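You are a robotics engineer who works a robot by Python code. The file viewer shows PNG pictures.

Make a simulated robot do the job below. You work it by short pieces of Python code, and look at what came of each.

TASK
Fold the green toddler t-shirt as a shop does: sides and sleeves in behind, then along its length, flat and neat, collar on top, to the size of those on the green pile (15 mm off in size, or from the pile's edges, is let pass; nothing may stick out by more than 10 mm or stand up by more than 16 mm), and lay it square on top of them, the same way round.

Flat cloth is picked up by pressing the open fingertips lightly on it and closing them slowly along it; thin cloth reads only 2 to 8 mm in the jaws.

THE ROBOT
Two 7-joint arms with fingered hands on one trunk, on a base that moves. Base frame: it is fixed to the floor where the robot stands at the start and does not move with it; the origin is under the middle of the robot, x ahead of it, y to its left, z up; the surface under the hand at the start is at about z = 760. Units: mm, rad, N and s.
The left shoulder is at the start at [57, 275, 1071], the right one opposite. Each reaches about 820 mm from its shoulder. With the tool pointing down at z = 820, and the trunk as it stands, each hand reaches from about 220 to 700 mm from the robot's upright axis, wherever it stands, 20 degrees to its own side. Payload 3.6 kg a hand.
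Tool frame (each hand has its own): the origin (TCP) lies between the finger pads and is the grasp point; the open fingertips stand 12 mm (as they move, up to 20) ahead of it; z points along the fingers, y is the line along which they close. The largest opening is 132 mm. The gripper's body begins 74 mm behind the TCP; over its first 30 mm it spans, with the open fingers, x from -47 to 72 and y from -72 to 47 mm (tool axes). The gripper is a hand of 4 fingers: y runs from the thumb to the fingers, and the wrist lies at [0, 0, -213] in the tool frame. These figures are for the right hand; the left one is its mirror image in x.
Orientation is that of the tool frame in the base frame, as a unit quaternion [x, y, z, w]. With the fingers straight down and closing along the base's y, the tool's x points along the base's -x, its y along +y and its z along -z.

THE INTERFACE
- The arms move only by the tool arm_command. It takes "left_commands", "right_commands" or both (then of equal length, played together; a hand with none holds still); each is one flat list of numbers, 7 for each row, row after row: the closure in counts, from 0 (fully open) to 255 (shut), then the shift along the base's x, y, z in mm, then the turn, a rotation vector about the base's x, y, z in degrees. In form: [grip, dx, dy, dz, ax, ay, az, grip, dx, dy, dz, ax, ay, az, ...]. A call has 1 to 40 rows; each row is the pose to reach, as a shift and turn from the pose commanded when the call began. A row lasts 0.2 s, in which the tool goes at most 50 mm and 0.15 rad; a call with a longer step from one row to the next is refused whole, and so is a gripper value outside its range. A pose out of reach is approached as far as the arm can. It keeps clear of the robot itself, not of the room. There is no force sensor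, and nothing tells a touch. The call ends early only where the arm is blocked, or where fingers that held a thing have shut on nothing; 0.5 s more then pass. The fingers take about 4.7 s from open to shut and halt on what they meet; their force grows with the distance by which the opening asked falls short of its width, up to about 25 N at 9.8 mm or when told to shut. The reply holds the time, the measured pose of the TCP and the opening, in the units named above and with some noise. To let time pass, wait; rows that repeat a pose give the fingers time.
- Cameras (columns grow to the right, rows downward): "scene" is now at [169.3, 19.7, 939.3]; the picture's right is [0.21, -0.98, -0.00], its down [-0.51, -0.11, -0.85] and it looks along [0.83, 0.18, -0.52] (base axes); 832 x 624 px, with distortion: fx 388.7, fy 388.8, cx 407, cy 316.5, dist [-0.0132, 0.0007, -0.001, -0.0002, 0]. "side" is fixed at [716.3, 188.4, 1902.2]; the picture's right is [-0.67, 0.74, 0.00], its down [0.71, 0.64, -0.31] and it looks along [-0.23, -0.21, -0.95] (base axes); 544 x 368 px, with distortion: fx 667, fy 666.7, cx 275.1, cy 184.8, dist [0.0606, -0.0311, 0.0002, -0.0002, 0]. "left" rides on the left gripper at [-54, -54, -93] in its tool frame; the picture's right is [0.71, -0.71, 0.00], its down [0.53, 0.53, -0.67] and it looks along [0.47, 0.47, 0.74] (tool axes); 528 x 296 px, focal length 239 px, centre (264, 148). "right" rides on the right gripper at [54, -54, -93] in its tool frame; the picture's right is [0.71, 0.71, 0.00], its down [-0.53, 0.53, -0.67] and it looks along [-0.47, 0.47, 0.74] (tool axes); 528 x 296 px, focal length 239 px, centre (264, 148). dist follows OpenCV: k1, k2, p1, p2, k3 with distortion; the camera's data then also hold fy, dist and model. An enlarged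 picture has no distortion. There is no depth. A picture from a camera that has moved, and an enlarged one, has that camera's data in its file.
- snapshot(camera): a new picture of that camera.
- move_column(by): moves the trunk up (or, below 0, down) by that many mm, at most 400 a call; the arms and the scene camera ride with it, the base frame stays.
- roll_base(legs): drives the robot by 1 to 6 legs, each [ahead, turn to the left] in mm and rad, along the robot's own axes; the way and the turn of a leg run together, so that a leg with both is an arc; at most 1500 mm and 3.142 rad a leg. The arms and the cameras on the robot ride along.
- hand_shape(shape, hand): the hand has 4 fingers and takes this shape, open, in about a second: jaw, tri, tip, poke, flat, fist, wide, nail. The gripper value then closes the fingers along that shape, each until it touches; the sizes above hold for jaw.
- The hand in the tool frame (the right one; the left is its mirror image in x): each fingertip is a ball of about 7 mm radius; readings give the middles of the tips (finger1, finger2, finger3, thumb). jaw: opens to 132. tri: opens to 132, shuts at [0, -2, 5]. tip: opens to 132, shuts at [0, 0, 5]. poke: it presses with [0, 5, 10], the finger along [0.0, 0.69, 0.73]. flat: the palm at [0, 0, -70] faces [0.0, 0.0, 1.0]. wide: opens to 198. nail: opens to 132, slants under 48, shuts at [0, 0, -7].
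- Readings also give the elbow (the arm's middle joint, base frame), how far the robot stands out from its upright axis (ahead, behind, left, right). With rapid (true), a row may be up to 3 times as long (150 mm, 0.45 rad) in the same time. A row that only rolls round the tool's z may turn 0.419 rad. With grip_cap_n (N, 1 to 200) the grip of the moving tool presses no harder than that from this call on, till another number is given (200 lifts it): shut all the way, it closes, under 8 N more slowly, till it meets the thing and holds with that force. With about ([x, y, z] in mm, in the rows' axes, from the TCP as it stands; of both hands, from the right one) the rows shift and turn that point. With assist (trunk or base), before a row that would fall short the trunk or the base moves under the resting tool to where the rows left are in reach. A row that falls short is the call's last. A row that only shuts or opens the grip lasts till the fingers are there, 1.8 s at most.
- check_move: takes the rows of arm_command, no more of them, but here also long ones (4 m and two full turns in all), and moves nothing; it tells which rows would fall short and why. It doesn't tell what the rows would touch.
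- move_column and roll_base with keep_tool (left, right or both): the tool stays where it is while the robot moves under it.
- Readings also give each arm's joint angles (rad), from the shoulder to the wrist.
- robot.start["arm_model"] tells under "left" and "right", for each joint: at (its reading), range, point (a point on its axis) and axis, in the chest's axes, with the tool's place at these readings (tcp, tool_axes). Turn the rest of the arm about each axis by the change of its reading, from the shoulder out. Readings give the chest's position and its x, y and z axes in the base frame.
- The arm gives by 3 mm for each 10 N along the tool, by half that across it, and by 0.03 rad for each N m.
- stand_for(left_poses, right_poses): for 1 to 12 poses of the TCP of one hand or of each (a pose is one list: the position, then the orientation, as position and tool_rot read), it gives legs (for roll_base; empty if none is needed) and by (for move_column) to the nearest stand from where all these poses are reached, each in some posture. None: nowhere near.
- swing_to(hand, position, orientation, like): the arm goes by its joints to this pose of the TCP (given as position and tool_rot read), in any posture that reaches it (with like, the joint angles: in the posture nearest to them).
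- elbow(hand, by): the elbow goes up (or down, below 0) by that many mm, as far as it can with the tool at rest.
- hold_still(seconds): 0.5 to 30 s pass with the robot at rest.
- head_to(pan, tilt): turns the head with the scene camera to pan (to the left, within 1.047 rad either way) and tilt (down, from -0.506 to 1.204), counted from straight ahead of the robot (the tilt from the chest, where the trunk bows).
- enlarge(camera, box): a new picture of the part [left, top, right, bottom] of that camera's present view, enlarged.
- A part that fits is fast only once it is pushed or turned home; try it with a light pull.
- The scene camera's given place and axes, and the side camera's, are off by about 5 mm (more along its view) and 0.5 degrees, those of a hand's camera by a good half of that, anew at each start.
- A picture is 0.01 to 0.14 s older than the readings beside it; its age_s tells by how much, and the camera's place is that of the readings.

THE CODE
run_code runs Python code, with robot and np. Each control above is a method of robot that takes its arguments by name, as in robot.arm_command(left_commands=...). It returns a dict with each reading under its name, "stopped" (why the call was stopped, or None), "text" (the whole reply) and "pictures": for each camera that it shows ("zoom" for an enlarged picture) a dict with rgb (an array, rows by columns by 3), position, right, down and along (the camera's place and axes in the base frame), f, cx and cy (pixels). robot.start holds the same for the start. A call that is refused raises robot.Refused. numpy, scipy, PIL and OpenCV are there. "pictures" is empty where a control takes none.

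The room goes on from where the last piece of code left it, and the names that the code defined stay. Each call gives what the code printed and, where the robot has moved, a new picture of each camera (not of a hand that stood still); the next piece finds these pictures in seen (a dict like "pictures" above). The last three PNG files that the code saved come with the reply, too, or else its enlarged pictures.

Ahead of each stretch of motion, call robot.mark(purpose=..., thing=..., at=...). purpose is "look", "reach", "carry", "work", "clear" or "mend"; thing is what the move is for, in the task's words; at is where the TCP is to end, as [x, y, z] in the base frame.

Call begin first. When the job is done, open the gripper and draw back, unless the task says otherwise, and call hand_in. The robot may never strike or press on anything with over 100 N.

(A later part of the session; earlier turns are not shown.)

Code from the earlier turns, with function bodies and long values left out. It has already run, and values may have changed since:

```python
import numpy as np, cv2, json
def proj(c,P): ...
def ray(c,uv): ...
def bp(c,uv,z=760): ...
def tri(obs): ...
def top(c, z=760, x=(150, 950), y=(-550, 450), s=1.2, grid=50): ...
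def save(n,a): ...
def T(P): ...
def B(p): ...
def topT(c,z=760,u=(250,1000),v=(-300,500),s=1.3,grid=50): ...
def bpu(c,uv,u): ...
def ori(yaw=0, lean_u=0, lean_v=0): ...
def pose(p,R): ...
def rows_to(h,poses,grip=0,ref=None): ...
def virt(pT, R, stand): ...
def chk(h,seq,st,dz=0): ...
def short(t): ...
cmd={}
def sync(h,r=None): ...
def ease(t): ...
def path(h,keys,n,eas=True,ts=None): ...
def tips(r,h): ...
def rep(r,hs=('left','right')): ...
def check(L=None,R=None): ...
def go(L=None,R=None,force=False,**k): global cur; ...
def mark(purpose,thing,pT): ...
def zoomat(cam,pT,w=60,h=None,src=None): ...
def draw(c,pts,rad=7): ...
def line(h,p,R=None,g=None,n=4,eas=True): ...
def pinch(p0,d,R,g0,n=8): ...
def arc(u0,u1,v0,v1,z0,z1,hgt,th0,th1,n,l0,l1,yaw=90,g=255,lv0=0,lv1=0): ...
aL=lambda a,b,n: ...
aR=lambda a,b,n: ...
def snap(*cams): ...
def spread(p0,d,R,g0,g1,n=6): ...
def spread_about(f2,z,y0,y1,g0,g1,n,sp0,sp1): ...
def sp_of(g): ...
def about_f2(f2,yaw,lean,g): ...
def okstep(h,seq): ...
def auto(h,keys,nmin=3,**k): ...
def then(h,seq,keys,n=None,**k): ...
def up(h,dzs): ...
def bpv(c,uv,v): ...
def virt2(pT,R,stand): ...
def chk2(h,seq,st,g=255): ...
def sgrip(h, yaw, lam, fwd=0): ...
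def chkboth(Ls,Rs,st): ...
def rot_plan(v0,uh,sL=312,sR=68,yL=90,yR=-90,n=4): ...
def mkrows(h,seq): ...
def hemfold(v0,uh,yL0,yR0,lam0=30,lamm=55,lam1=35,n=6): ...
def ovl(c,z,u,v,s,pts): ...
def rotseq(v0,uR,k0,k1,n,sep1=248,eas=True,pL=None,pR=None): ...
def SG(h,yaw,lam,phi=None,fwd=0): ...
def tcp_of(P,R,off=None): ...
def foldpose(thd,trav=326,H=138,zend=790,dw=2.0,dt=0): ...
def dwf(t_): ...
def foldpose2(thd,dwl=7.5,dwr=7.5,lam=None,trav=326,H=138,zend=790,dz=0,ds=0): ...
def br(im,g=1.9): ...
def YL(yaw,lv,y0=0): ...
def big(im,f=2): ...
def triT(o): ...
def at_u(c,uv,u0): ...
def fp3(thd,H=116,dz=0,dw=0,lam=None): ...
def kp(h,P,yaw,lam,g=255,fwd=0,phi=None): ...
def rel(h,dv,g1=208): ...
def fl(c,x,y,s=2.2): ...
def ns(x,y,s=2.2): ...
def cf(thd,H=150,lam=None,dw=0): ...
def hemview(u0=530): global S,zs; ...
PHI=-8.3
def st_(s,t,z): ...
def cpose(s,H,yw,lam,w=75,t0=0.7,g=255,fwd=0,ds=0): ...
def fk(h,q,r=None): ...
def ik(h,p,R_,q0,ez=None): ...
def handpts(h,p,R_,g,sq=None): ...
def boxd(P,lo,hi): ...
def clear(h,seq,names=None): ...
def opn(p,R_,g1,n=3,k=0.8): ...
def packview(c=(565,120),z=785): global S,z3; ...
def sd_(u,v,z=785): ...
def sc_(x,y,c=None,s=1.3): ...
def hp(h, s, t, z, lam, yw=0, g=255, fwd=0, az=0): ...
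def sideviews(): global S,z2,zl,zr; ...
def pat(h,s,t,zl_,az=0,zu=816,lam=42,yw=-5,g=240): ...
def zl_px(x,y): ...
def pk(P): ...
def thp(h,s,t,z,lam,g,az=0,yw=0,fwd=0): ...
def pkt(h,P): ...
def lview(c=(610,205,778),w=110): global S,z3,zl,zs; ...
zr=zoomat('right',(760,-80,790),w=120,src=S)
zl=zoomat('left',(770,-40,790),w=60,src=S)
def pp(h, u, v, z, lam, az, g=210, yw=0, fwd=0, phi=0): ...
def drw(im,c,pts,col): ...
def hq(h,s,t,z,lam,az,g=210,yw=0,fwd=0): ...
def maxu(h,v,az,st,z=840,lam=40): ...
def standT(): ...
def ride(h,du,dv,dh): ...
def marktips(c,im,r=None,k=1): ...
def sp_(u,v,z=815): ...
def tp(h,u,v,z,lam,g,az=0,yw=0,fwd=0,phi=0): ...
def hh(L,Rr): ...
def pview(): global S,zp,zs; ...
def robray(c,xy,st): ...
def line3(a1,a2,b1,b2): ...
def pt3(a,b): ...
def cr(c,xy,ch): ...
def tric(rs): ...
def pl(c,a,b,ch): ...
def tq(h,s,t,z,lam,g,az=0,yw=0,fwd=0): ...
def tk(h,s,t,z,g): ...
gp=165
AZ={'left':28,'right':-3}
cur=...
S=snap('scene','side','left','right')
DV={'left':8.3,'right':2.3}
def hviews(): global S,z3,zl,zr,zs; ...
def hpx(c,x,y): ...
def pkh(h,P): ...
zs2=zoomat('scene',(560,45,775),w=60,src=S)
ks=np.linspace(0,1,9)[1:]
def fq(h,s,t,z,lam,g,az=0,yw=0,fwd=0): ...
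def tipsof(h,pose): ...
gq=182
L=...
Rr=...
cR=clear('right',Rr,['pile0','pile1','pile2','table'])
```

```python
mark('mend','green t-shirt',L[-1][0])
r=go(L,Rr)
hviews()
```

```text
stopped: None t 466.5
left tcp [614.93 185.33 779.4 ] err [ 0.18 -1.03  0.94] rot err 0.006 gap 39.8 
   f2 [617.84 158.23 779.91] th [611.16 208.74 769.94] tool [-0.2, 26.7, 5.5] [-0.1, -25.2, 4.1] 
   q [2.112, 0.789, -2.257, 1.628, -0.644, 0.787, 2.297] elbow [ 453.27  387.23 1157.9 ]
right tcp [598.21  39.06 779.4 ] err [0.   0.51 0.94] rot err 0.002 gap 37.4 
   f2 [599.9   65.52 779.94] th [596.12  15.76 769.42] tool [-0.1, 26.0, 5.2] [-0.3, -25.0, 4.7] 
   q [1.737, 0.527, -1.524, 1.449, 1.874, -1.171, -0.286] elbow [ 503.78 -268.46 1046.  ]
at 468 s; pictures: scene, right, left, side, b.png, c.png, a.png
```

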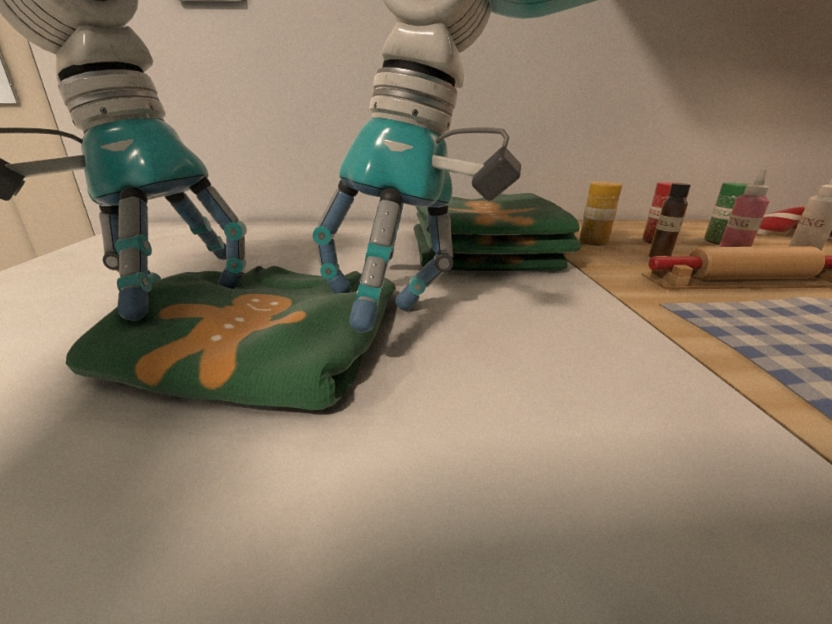

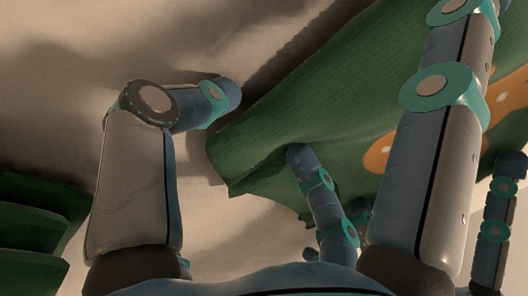

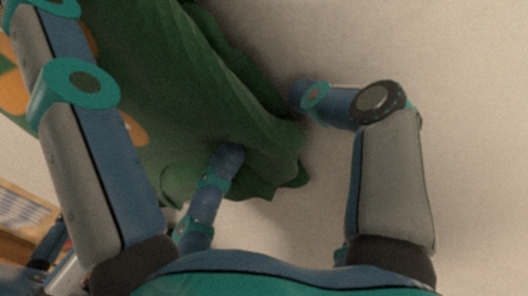

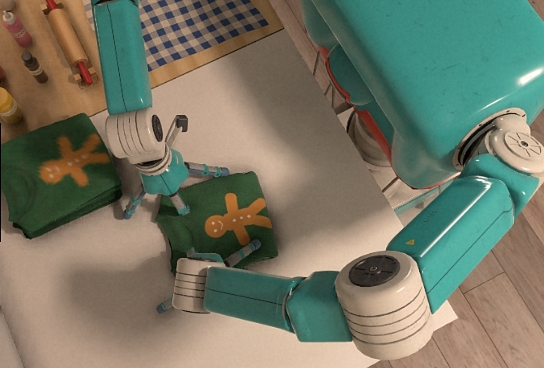

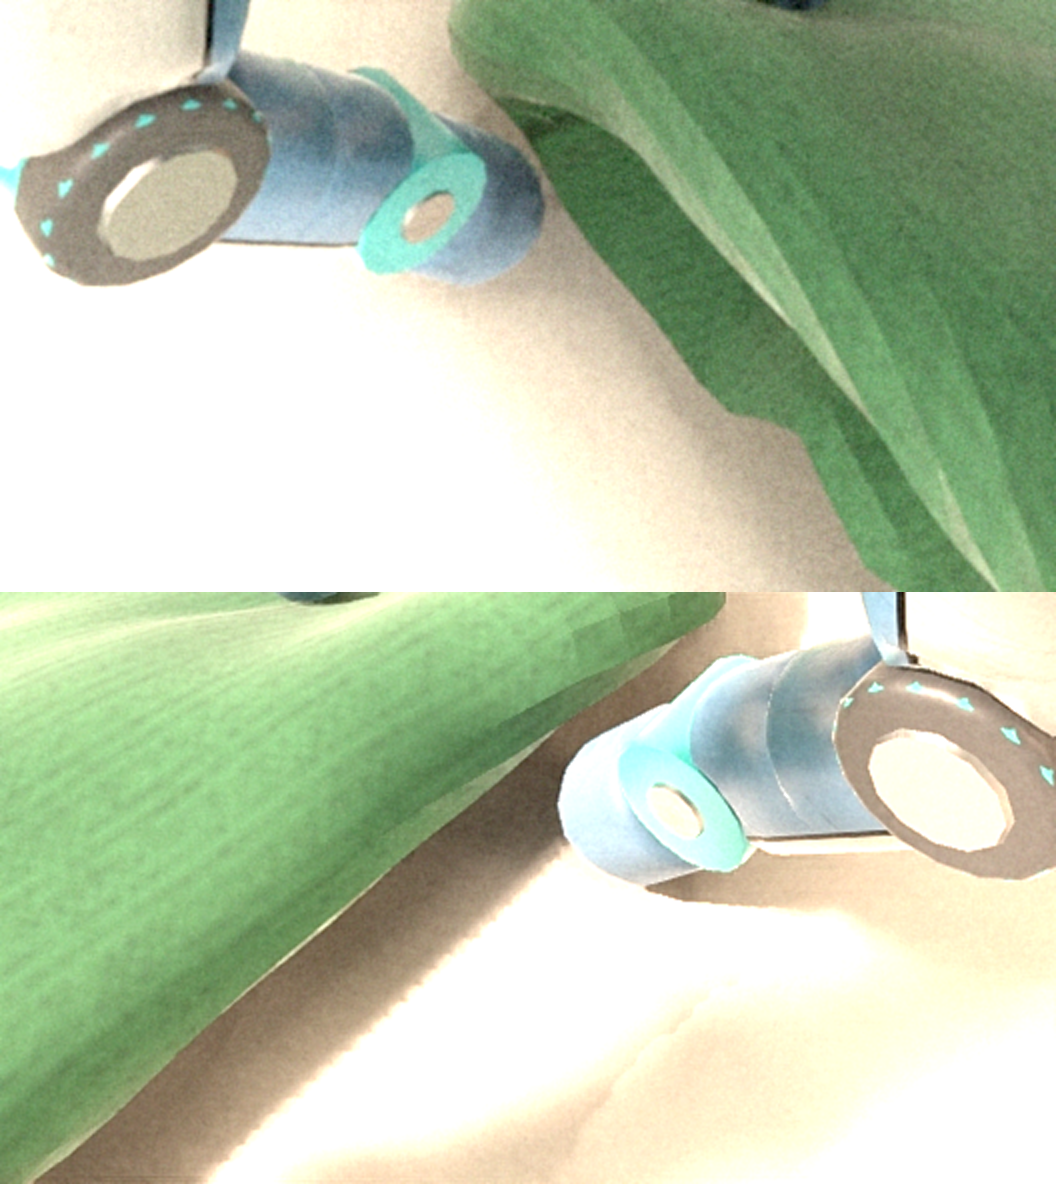

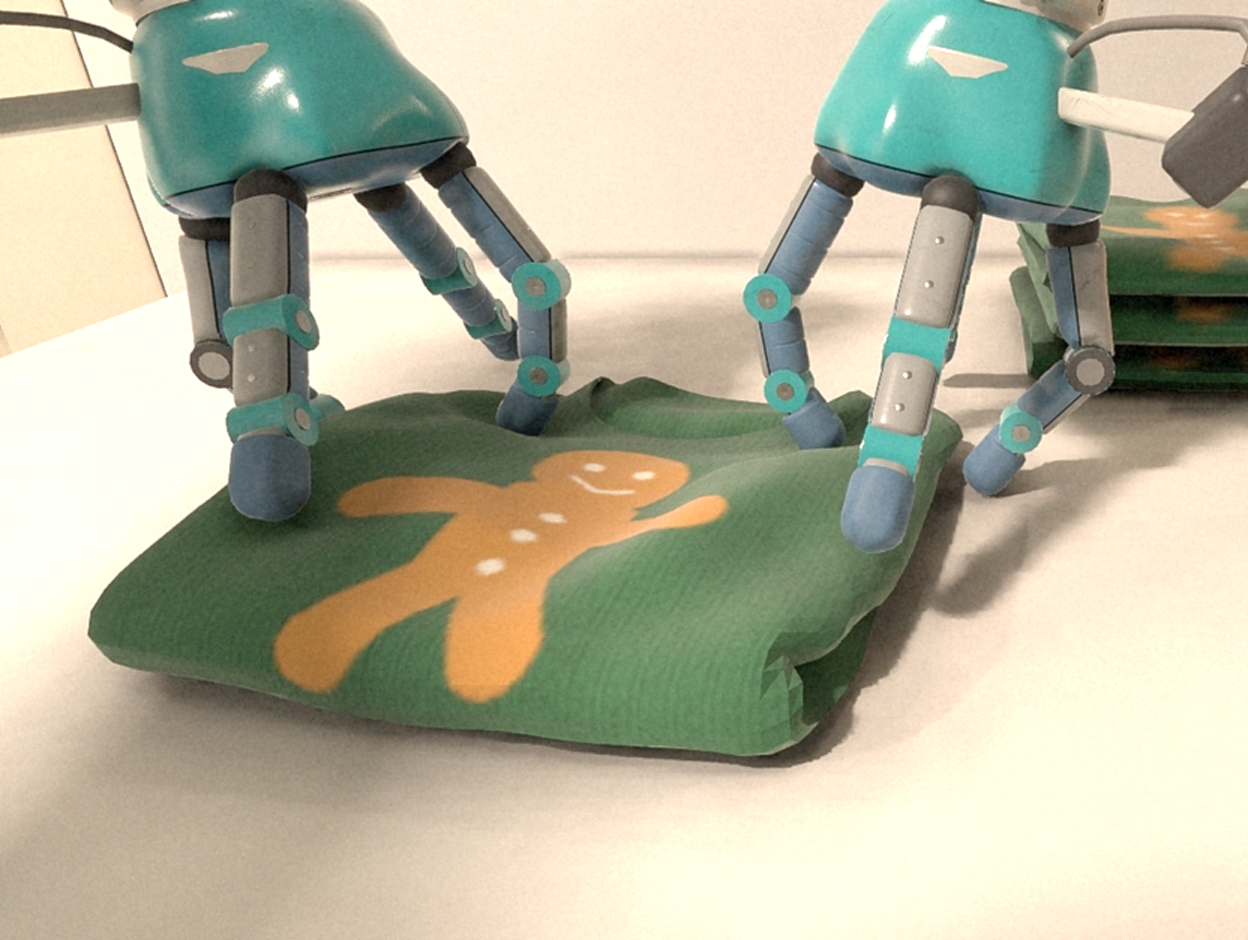

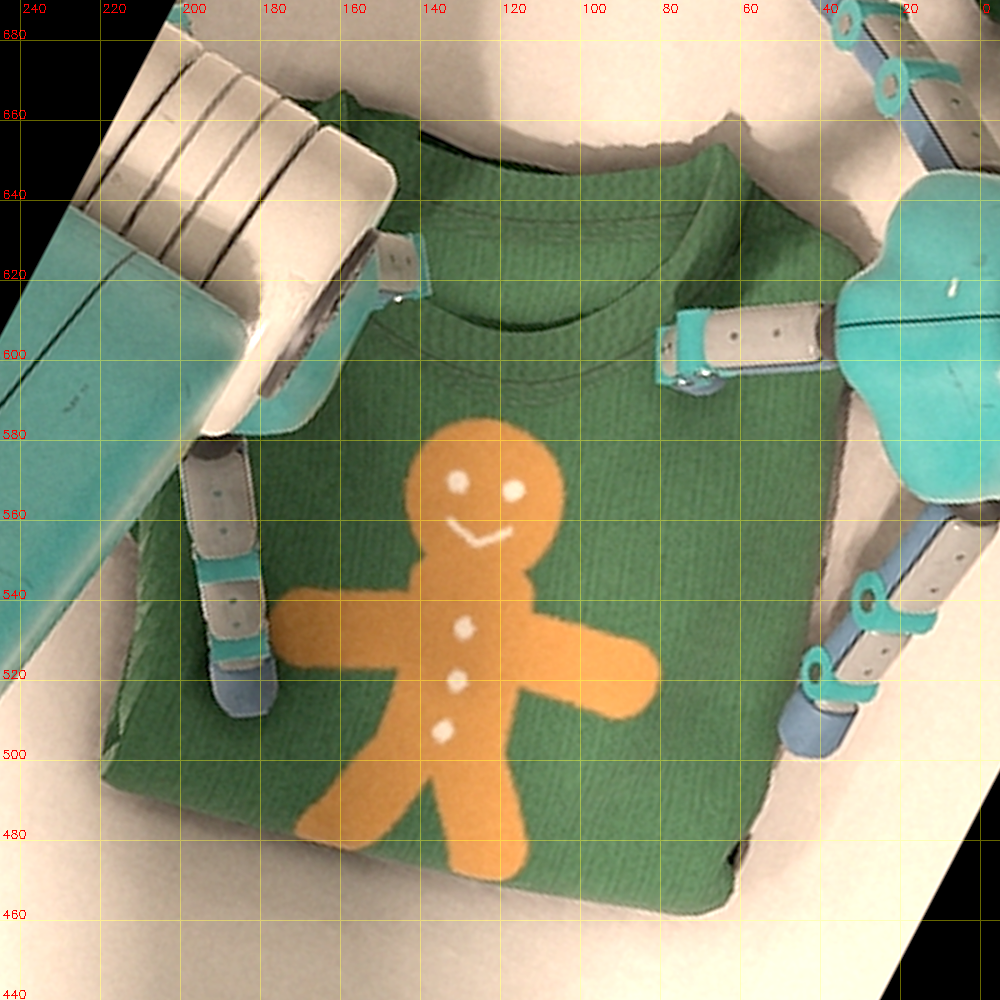

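```python
gs=np.linspace(gq,240,11)[1:]
L=[];Rr=[]
for i,g in enumerate(gs):
    sp=sp_of(g)-1;lam_=min(34,np.degrees(np.arcsin(11.3/sp)))
    L.append(fq('left',295,58,778.5,lam_,g,15,0,-6));Rr.append(fq('right',292,-46.5,778.3,lam_,g,-5,0,-6))
for _ in range(2):
    L.append((L[-1][0],L[-1][1],255));Rr.append((Rr[-1][0],Rr[-1][1],255))
for i in (0,4,9): print(i,tipsof('left',L[i]),'\n  ',tipsof('right',Rr[i]))
cR=clear('right',Rr,['pile0','pile1','pile2','table']);print(cR,clear('left',L,['table']),hh(L,Rr),okstep('left',L),okstep('right',Rr))
assert cR['pile2'][0]>7
mark('reach','green t-shirt',Rr[-1][0])
r=go(L,Rr,grip_cap_n=8)
print(r['left_fingertips'],r['right_fingertips'])
hviews()
```

```text
0 [[295.0, 58.0, 778.0], [282.0, 102.0, 767.0], [380.0, 108.0, 776.0], [198.0, 59.0, 795.0]] 
   [[292.0, -46.0, 778.0], [295.0, -92.0, 767.0], [201.0, -81.0, 795.0], [389.0, -64.0, 775.0]]
4 [[295.0, 58.0, 778.0], [285.0, 90.0, 767.0], [382.0, 103.0, 775.0], [199.0, 54.0, 795.0]] 
   [[292.0, -46.0, 778.0], [294.0, -80.0, 767.0], [200.0, -75.0, 795.0], [389.0, -59.0, 775.0]]
9 [[295.0, 58.0, 778.0], [290.0, 74.0, 767.0], [383.0, 98.0, 774.0], [200.0, 49.0, 794.0]] 
   [[292.0, -46.0, 778.0], [292.0, -63.0, 767.0], [200.0, -70.0, 793.0], [388.0, -54.0, 774.0]]
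{'pile0': (25.4, 0), 'pile1': (22.3, 9), 'pile2': (17.7, 9), 'table': (-1.7, 11)} {'table': (-1.5, 11)} 33.10369745275584 True True
stopped: None t 471.3
left tcp [616.5  172.38 777.9 ] err [0.16 0.35 0.86] rot err 0.003 gap 17.6 
   f2 [616.9  166.65 779.98] th [615.55 179.31 770.17] tool [-0.5, 5.9, 1.5] [0.7, -10.1, 2.5] 
   q [1.892, 0.998, -2.058, 1.696, -0.532, 0.627, 2.068] elbow [ 440.83  458.41 1110.9 ]
right tcp [599.05  52.69 778.1 ] err [ 0.11 -0.26  1.26] rot err 0.007 gap 10.9 
   f2 [600.06  59.66 778.91] th [598.14  47.53 771.  ] tool [-0.5, 6.3, 3.2] [-0.1, -8.3, 3.0] 
   q [1.56, 0.675, -1.426, 1.609, 1.847, -0.846, -0.349] elbow [ 494.87 -328.21 1007.2 ]
[[-77.5, 0.5, 2.9], [-0.5, 5.9, 1.5], [80.6, 0.2, 1.2], [0.7, -10.1, 2.5]] [[76.2, 0.6, 3.9], [-0.5, 6.3, 3.2], [-77.3, -0.3, 2.8], [-0.1, -8.3, 3.0]]
at 471 s; pictures: scene, right, left, side, b.png, c.png, a.png
```

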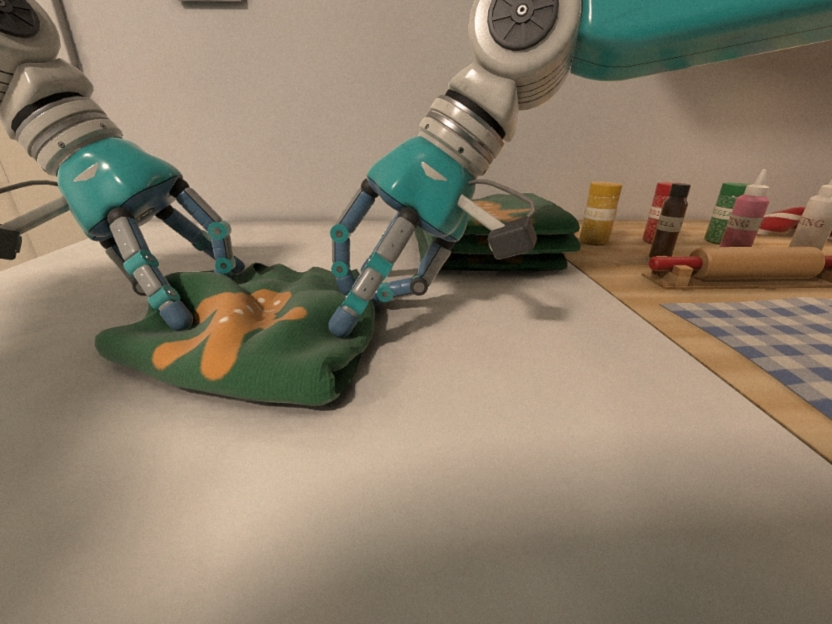

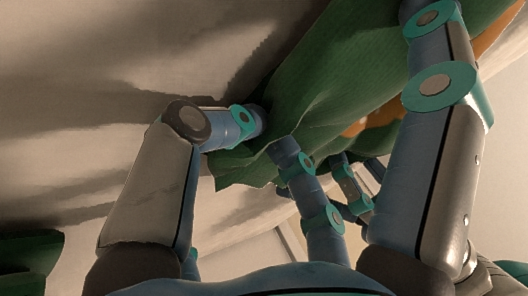

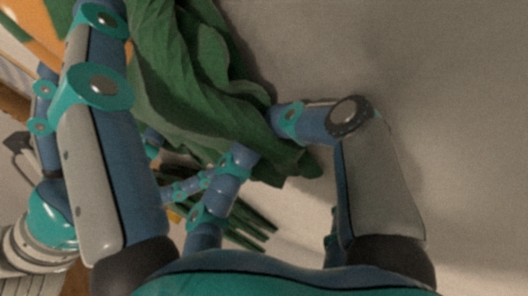

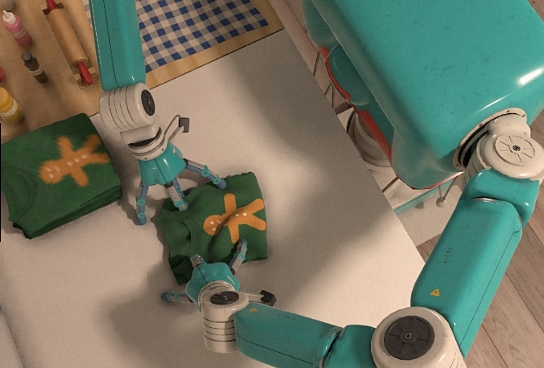

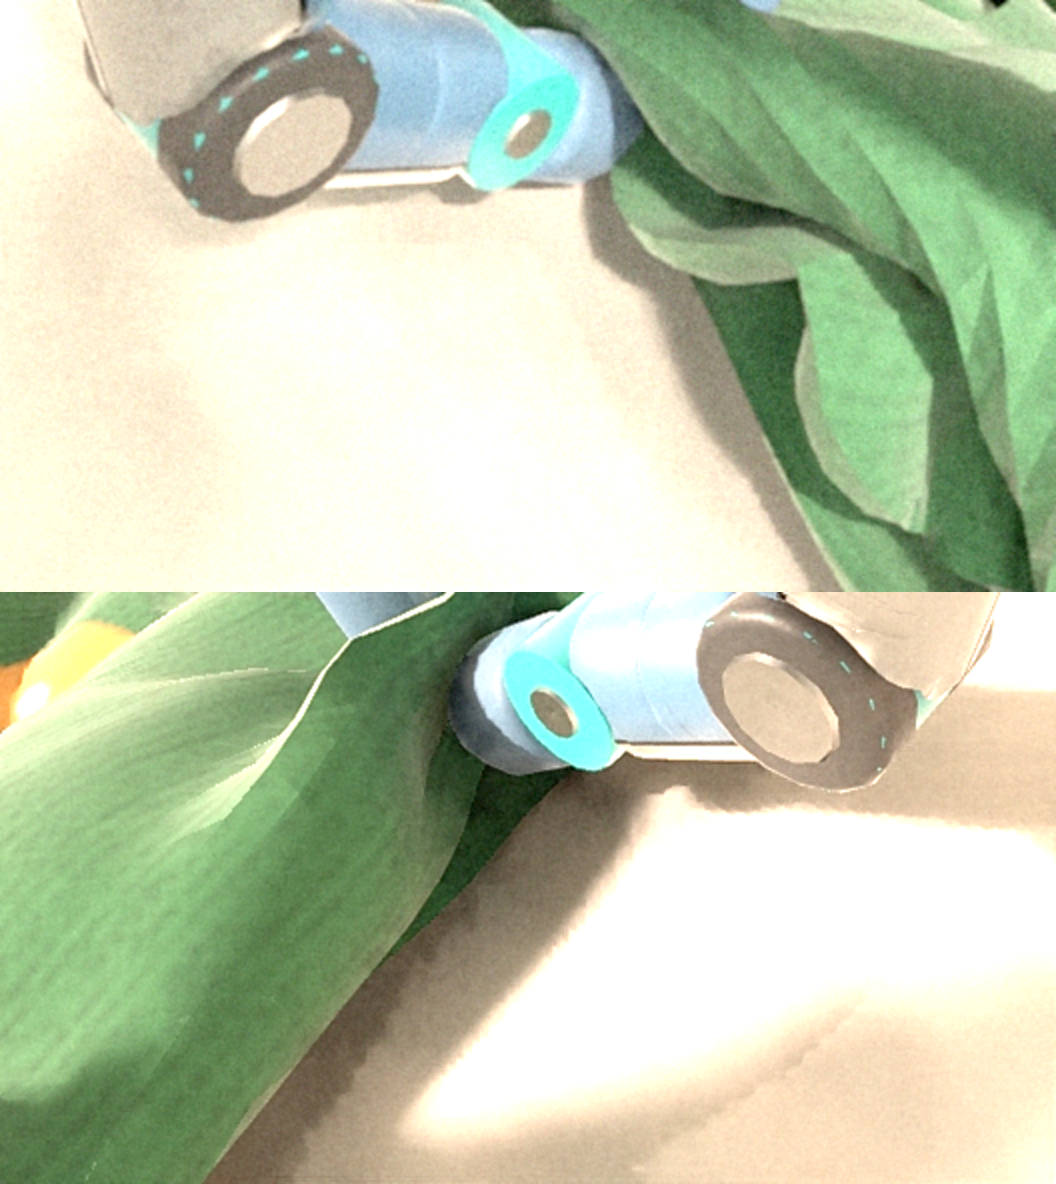

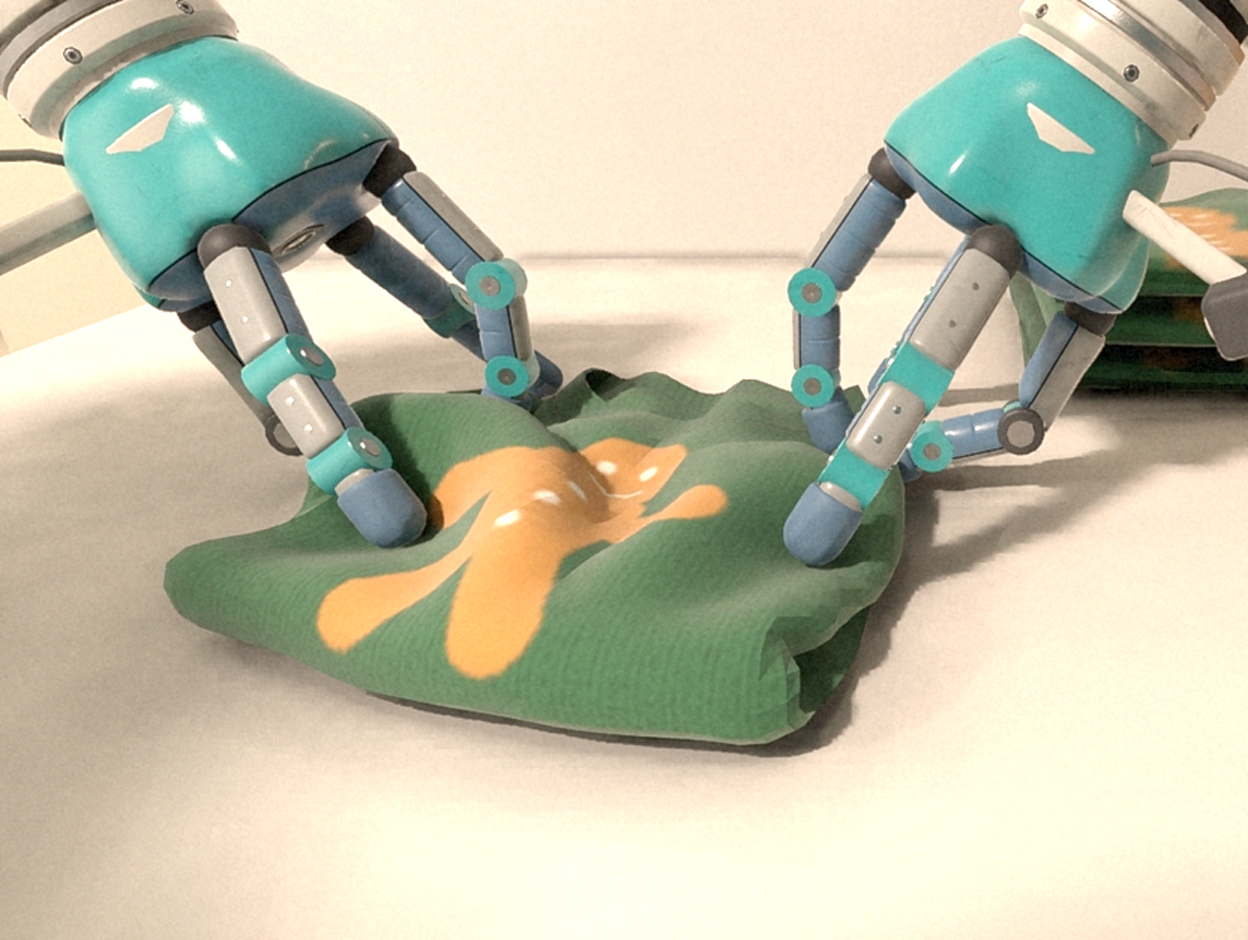

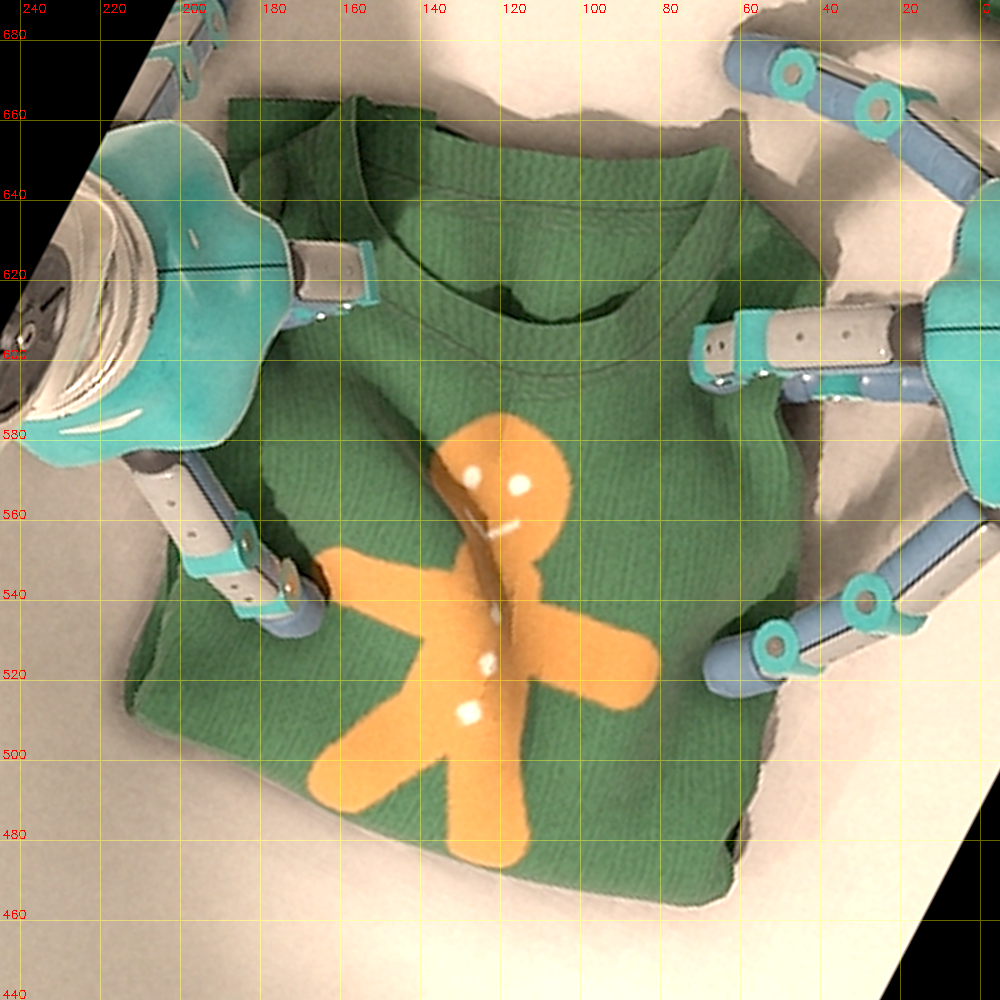

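```python
print('left')
for xy in [(690,275),(740,375),(800,500),(845,590),(612,180),(630,230),(700,280),(800,280),(795,380),(830,480),(915,530),(600,185)]:
    print(xy,[pkh('left',T(bp(zl,hpx(zl,*xy),z)))[:2].tolist() for z in (760,764,770)])
print('right')
for xy in [(565,780),(500,845),(440,910),(395,955),(300,1060),(520,775)]:
    print(xy,[pkh('right',T(bp(zr,hpx(zr,xy[0],xy[1]-592),z)))[:2].tolist() for z in (760,764,770)])
for h in ('left','right'): print(h,[pkh(h,P).tolist() for P in tips(cur,h)])
zl2=robot.enlarge(camera='left',box=[150,20,390,230])['pictures']['zoom']
zr2=robot.enlarge(camera='right',box=[160,60,360,210])['pictures']['zoom']
save('a.png',big(br(np.ascontiguousarray(zl2['rgb'][::-1,::-1]),2.6),2.2))
save('b.png',big(br(np.ascontiguousarray(zr2['rgb'][::-1,::-1]),3.0),2.2))
```

```text
left
(690, 275) [[271.0, 62.0], [268.0, 67.0], [264.0, 74.0]]
(740, 375) [[258.0, 64.0], [256.0, 69.0], [253.0, 76.0]]
(800, 500) [[244.0, 67.0], [243.0, 71.0], [241.0, 78.0]]
(845, 590) [[236.0, 68.0], [235.0, 73.0], [234.0, 80.0]]
(612, 180) [[286.0, 65.0], [282.0, 69.0], [277.0, 76.0]]
(630, 230) [[278.0, 67.0], [275.0, 71.0], [270.0, 78.0]]
(700, 280) [[270.0, 61.0], [267.0, 66.0], [263.0, 73.0]]
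(800, 280) [[268.0, 45.0], [266.0, 51.0], [262.0, 60.0]]
(795, 380) [[256.0, 57.0], [254.0, 62.0], [251.0, 70.0]]
(830, 480) [[245.0, 61.0], [244.0, 66.0], [242.0, 74.0]]
(915, 530) [[238.0, 55.0], [237.0, 60.0], [236.0, 68.0]]
(600, 185) [[285.0, 67.0], [282.0, 72.0], [276.0, 78.0]]
right
(565, 780) [[290.0, -68.0], [288.0, -73.0], [284.0, -81.0]]
(500, 845) [[279.0, -68.0], [278.0, -73.0], [276.0, -81.0]]
(440, 910) [[270.0, -68.0], [269.0, -74.0], [267.0, -81.0]]
(395, 955) [[263.0, -68.0], [263.0, -74.0], [262.0, -81.0]]
(300, 1060) [[250.0, -70.0], [250.0, -75.0], [251.0, -82.0]]
(520, 775) [[288.0, -61.0], [286.0, -67.0], [283.0, -75.0]]
left [[218.0, 47.0, 784.0], [293.0, 63.0, 780.0], [370.0, 89.0, 769.0], [290.0, 76.0, 770.0]]
right [[217.0, -62.0, 783.0], [293.0, -51.0, 779.0], [369.0, -50.0, 768.0], [293.0, -63.0, 771.0]]
at 471 s; pictures: a.png, b.png
```

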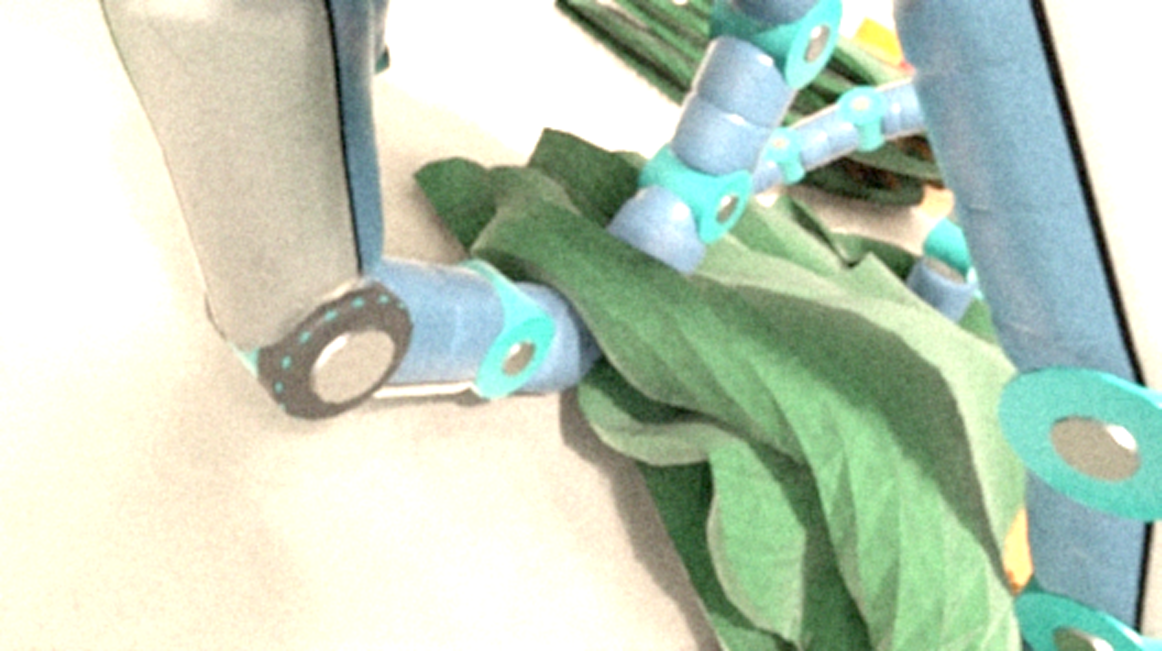

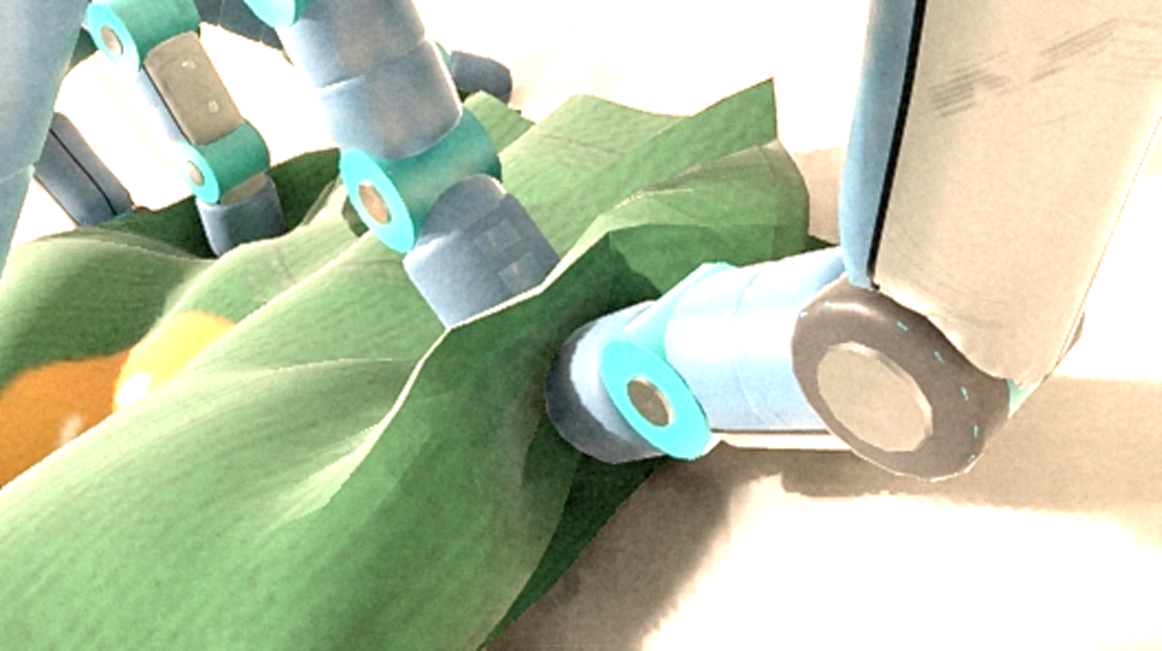

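```python
L=[(cmd['left'][0]+[0,0,0.5],cmd['left'][1],225)]+[tq('left',290,t,768.5,34,g,15,0,-6) for t,g in ((78,214),(79,205),(80,198),(80,198))]
Rr=[(cmd['right'][0]+[0,0,1.5],cmd['right'][1],228)]+[tq('right',293,t,z,lam_,g,-5,0,-6) for t,z,lam_,g in ((-71,771,32,215),(-76,770.5,30,205),(-80,770,29,196),(-81,769,28,196))]
print(tipsof('left',L[-1]),tipsof('right',Rr[-1]),okstep('left',L),okstep('right',Rr))
cR=clear('right',Rr,['pile0','pile1','pile2','table']);print(cR);assert cR['pile2'][0]>7
mark('mend','green t-shirt',Rr[-1][0])
r=go(L,Rr)
hviews()
```

```text
[[301.0, 47.0, 792.0], [290.0, 80.0, 768.0], [386.0, 95.0, 781.0], [204.0, 46.0, 801.0]] [[292.0, -43.0, 789.0], [293.0, -81.0, 769.0], [200.0, -76.0, 800.0], [388.0, -60.0, 780.0]] True True
{'pile0': (27.7, 4), 'pile1': (22.7, 4), 'pile2': (16.3, 4), 'table': (-0.6, 0)}
stopped: None t 472.8
left tcp [619.43 168.45 785.3 ] err [ 0.08 -0.81  1.05] rot err 0.003 gap 28.9 
   f2 [622.83 148.21 792.02] th [615.89 182.78 769.91] tool [0.3, 20.8, 5.8] [-0.2, -20.8, 4.7] 
   q [1.904, 0.99, -2.053, 1.684, -0.525, 0.646, 2.077] elbow [ 440.96  455.16 1113.8 ]
right tcp [599.    46.17 783.8 ] err [ 0.8  -0.03  0.41] rot err 0.005 gap 30.0 
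   f2 [601.53  67.57 790.15] th [596.03  29.4  768.93] tool [-0.6, 22.0, 4.5] [0.4, -22.0, 5.2] 
   q [1.616, 0.653, -1.443, 1.578, 1.864, -0.948, -0.328] elbow [ 497.96 -316.63 1022.  ]
at 473 s; pictures: scene, right, left, side, b.png, c.png, a.png
```

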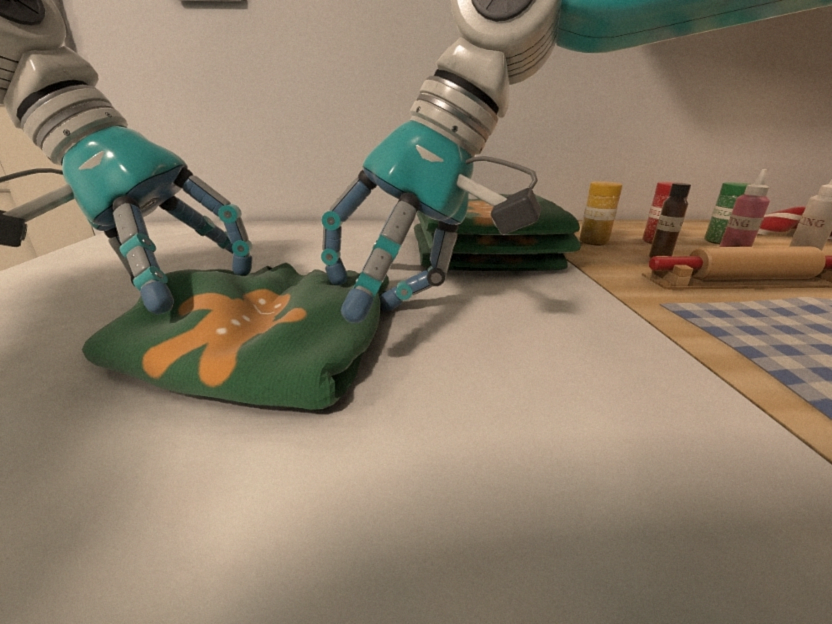

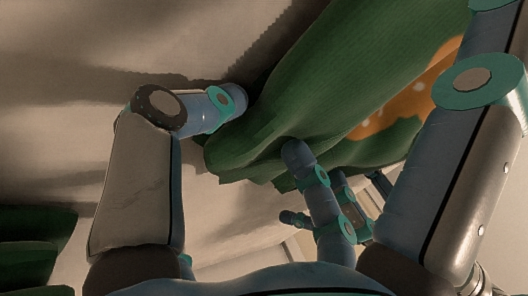

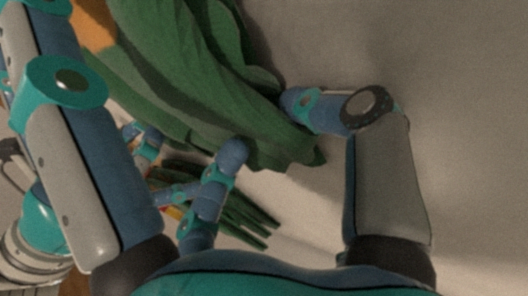

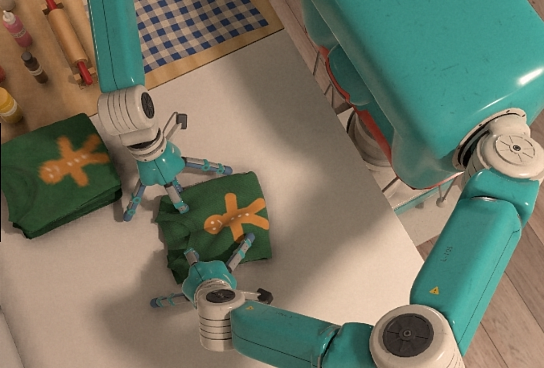

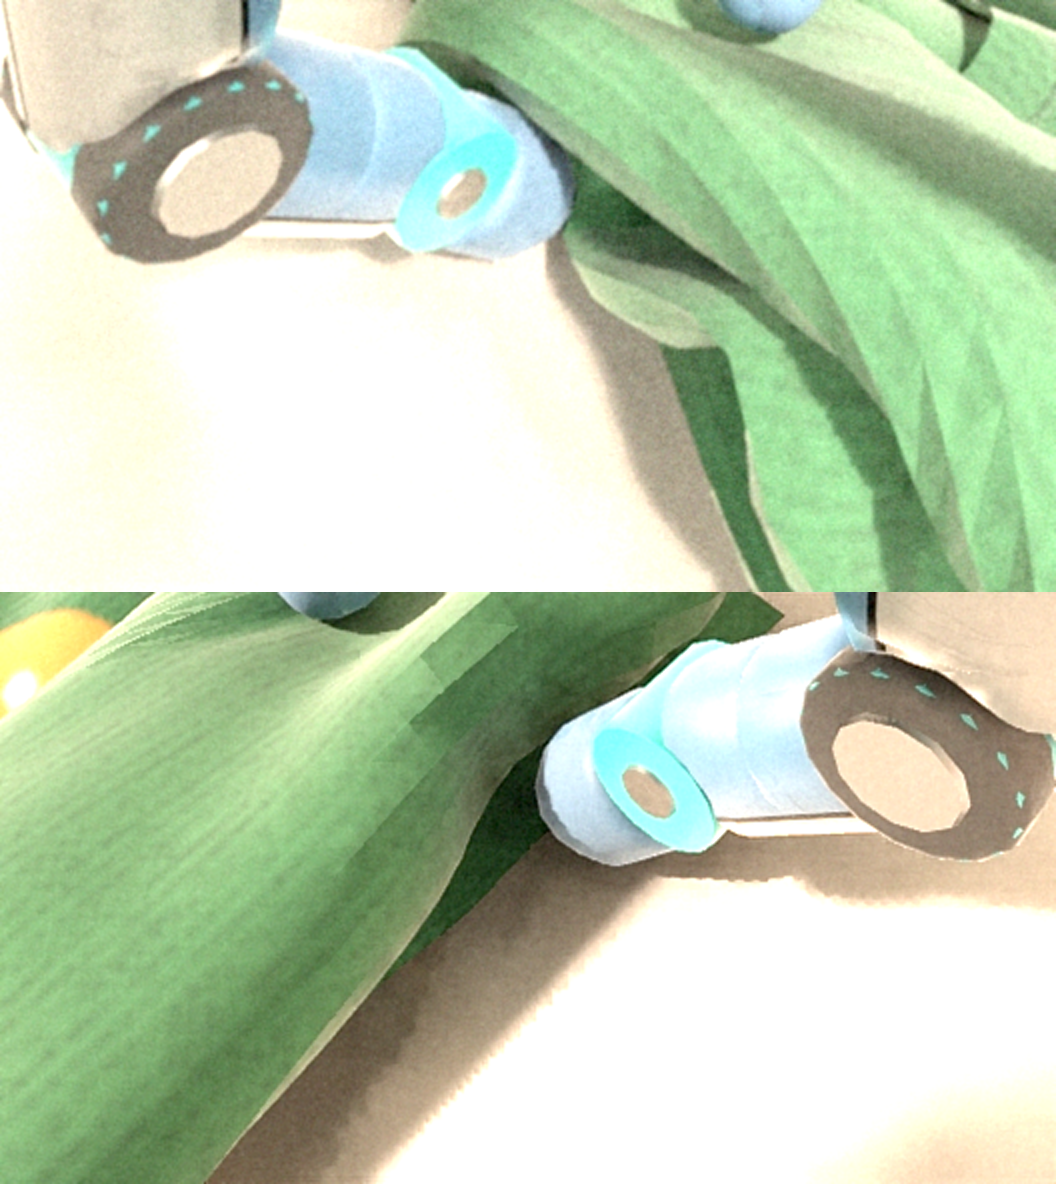

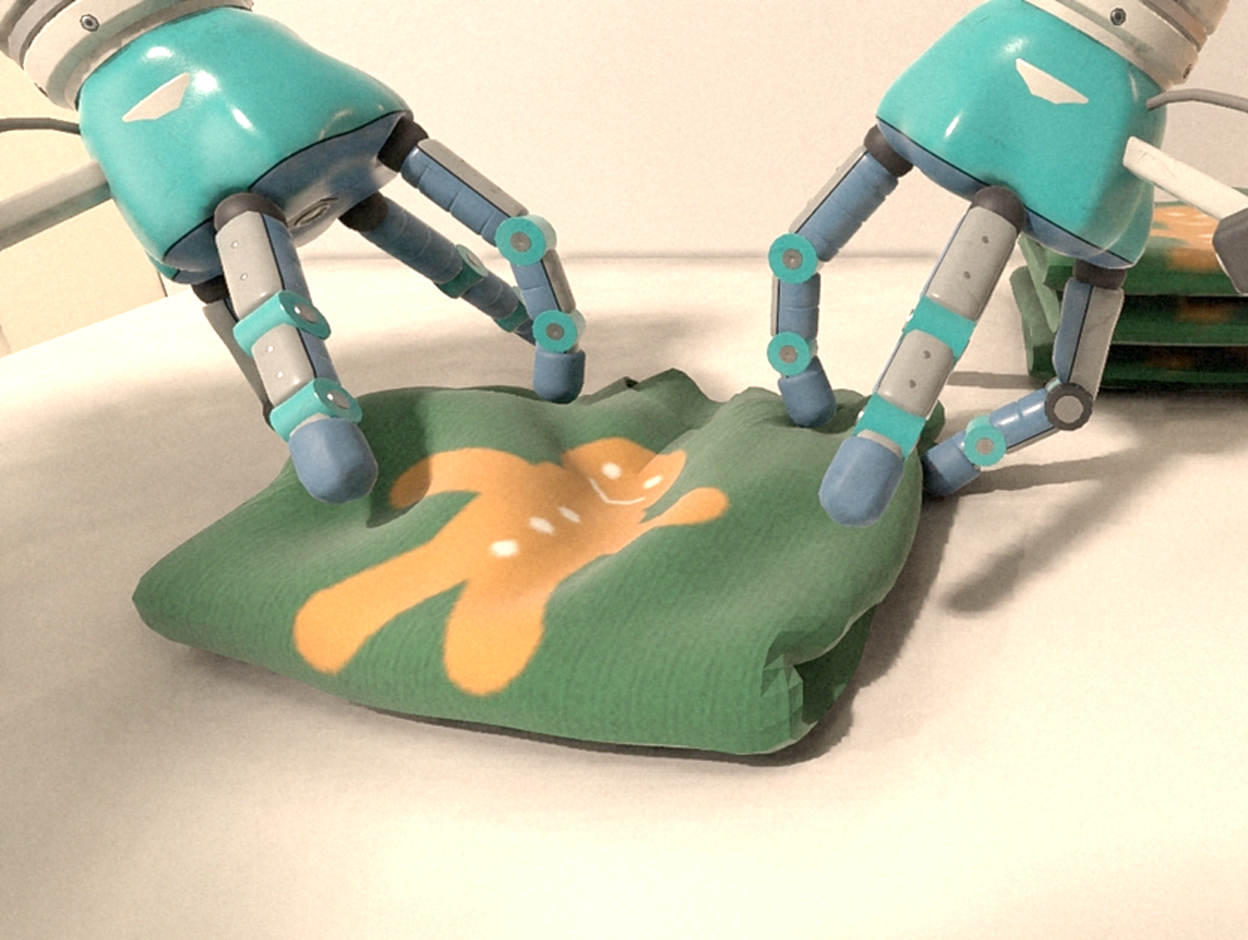

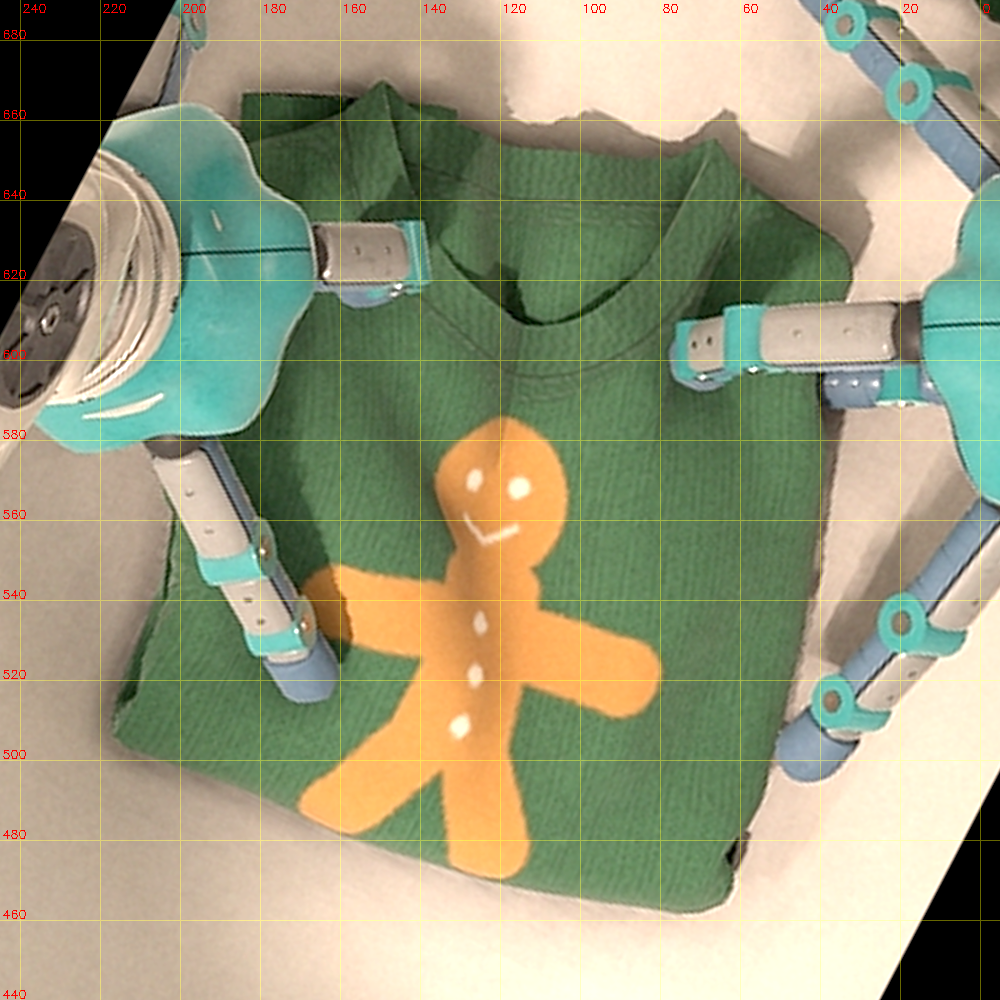

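```python
gL=186;gR=190
def lamof(g,dz): return min(30,np.degrees(np.arcsin(dz/(sp_of(g)-1))))
L=path('left',[fq('left',303,39,797,30,192,22,-2,-6),fq('left',304,35,791,22,gL,29,0,-5),fq('left',304,35,780,lamof(gL,10.5),gL,30,0,-4.5)],7)
Rr=path('right',[fq('right',292,-38,795,28,192,-5,0,-6),fq('right',292,-35,790,23,gR,-5,0,-5),fq('right',292,-35,779,lamof(gR,11),gR,-5,0,-4.5)],7)
for k in (0.3,0.7,1):
    L.append(fq('left',304-3*k,35+8*k,780,lamof(gL,10.5),gL,30,0,-4.5));Rr.append(fq('right',292,-35-1*k,779,lamof(gR,11),gR,-5,0,-4.5))
for i in (1,3,6,9): print(i,tipsof('left',L[i]),'\n  ',tipsof('right',Rr[i]))
cR=clear('right',Rr,['pile0','pile1','pile2','table']);print(cR,clear('left',L,['table']),hh(L,Rr),okstep('left',L),okstep('right',Rr));print(check(L,Rr))
```

```text
1 [[302.0, 41.0, 796.0], [287.0, 75.0, 774.0], [382.0, 98.0, 785.0], [205.0, 32.0, 807.0]] 
   [[292.0, -37.0, 794.0], [294.0, -77.0, 774.0], [200.0, -71.0, 805.0], [389.0, -54.0, 786.0]]
3 [[304.0, 35.0, 793.0], [282.0, 73.0, 774.0], [375.0, 103.0, 786.0], [208.0, 15.0, 804.0]] 
   [[292.0, -35.0, 787.0], [294.0, -78.0, 771.0], [200.0, -69.0, 799.0], [389.0, -53.0, 783.0]]
6 [[304.0, 35.0, 780.0], [280.0, 75.0, 770.0], [373.0, 105.0, 780.0], [209.0, 11.0, 795.0]] 
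   [[292.0, -35.0, 779.0], [295.0, -80.0, 768.0], [200.0, -69.0, 794.0], [389.0, -52.0, 779.0]]
9 [[301.0, 43.0, 780.0], [277.0, 83.0, 770.0], [370.0, 113.0, 780.0], [206.0, 19.0, 795.0]] 
   [[292.0, -36.0, 779.0], [295.0, -81.0, 768.0], [200.0, -70.0, 794.0], [389.0, -53.0, 779.0]]
{'pile0': (32.8, 0), 'pile1': (27.5, 0), 'pile2': (19.6, 0), 'table': (0.7, 6)} {'table': (2.2, 6)} 12.563483561335538 True True
every row is in reach
at 473 s; pictures: scene, side
```

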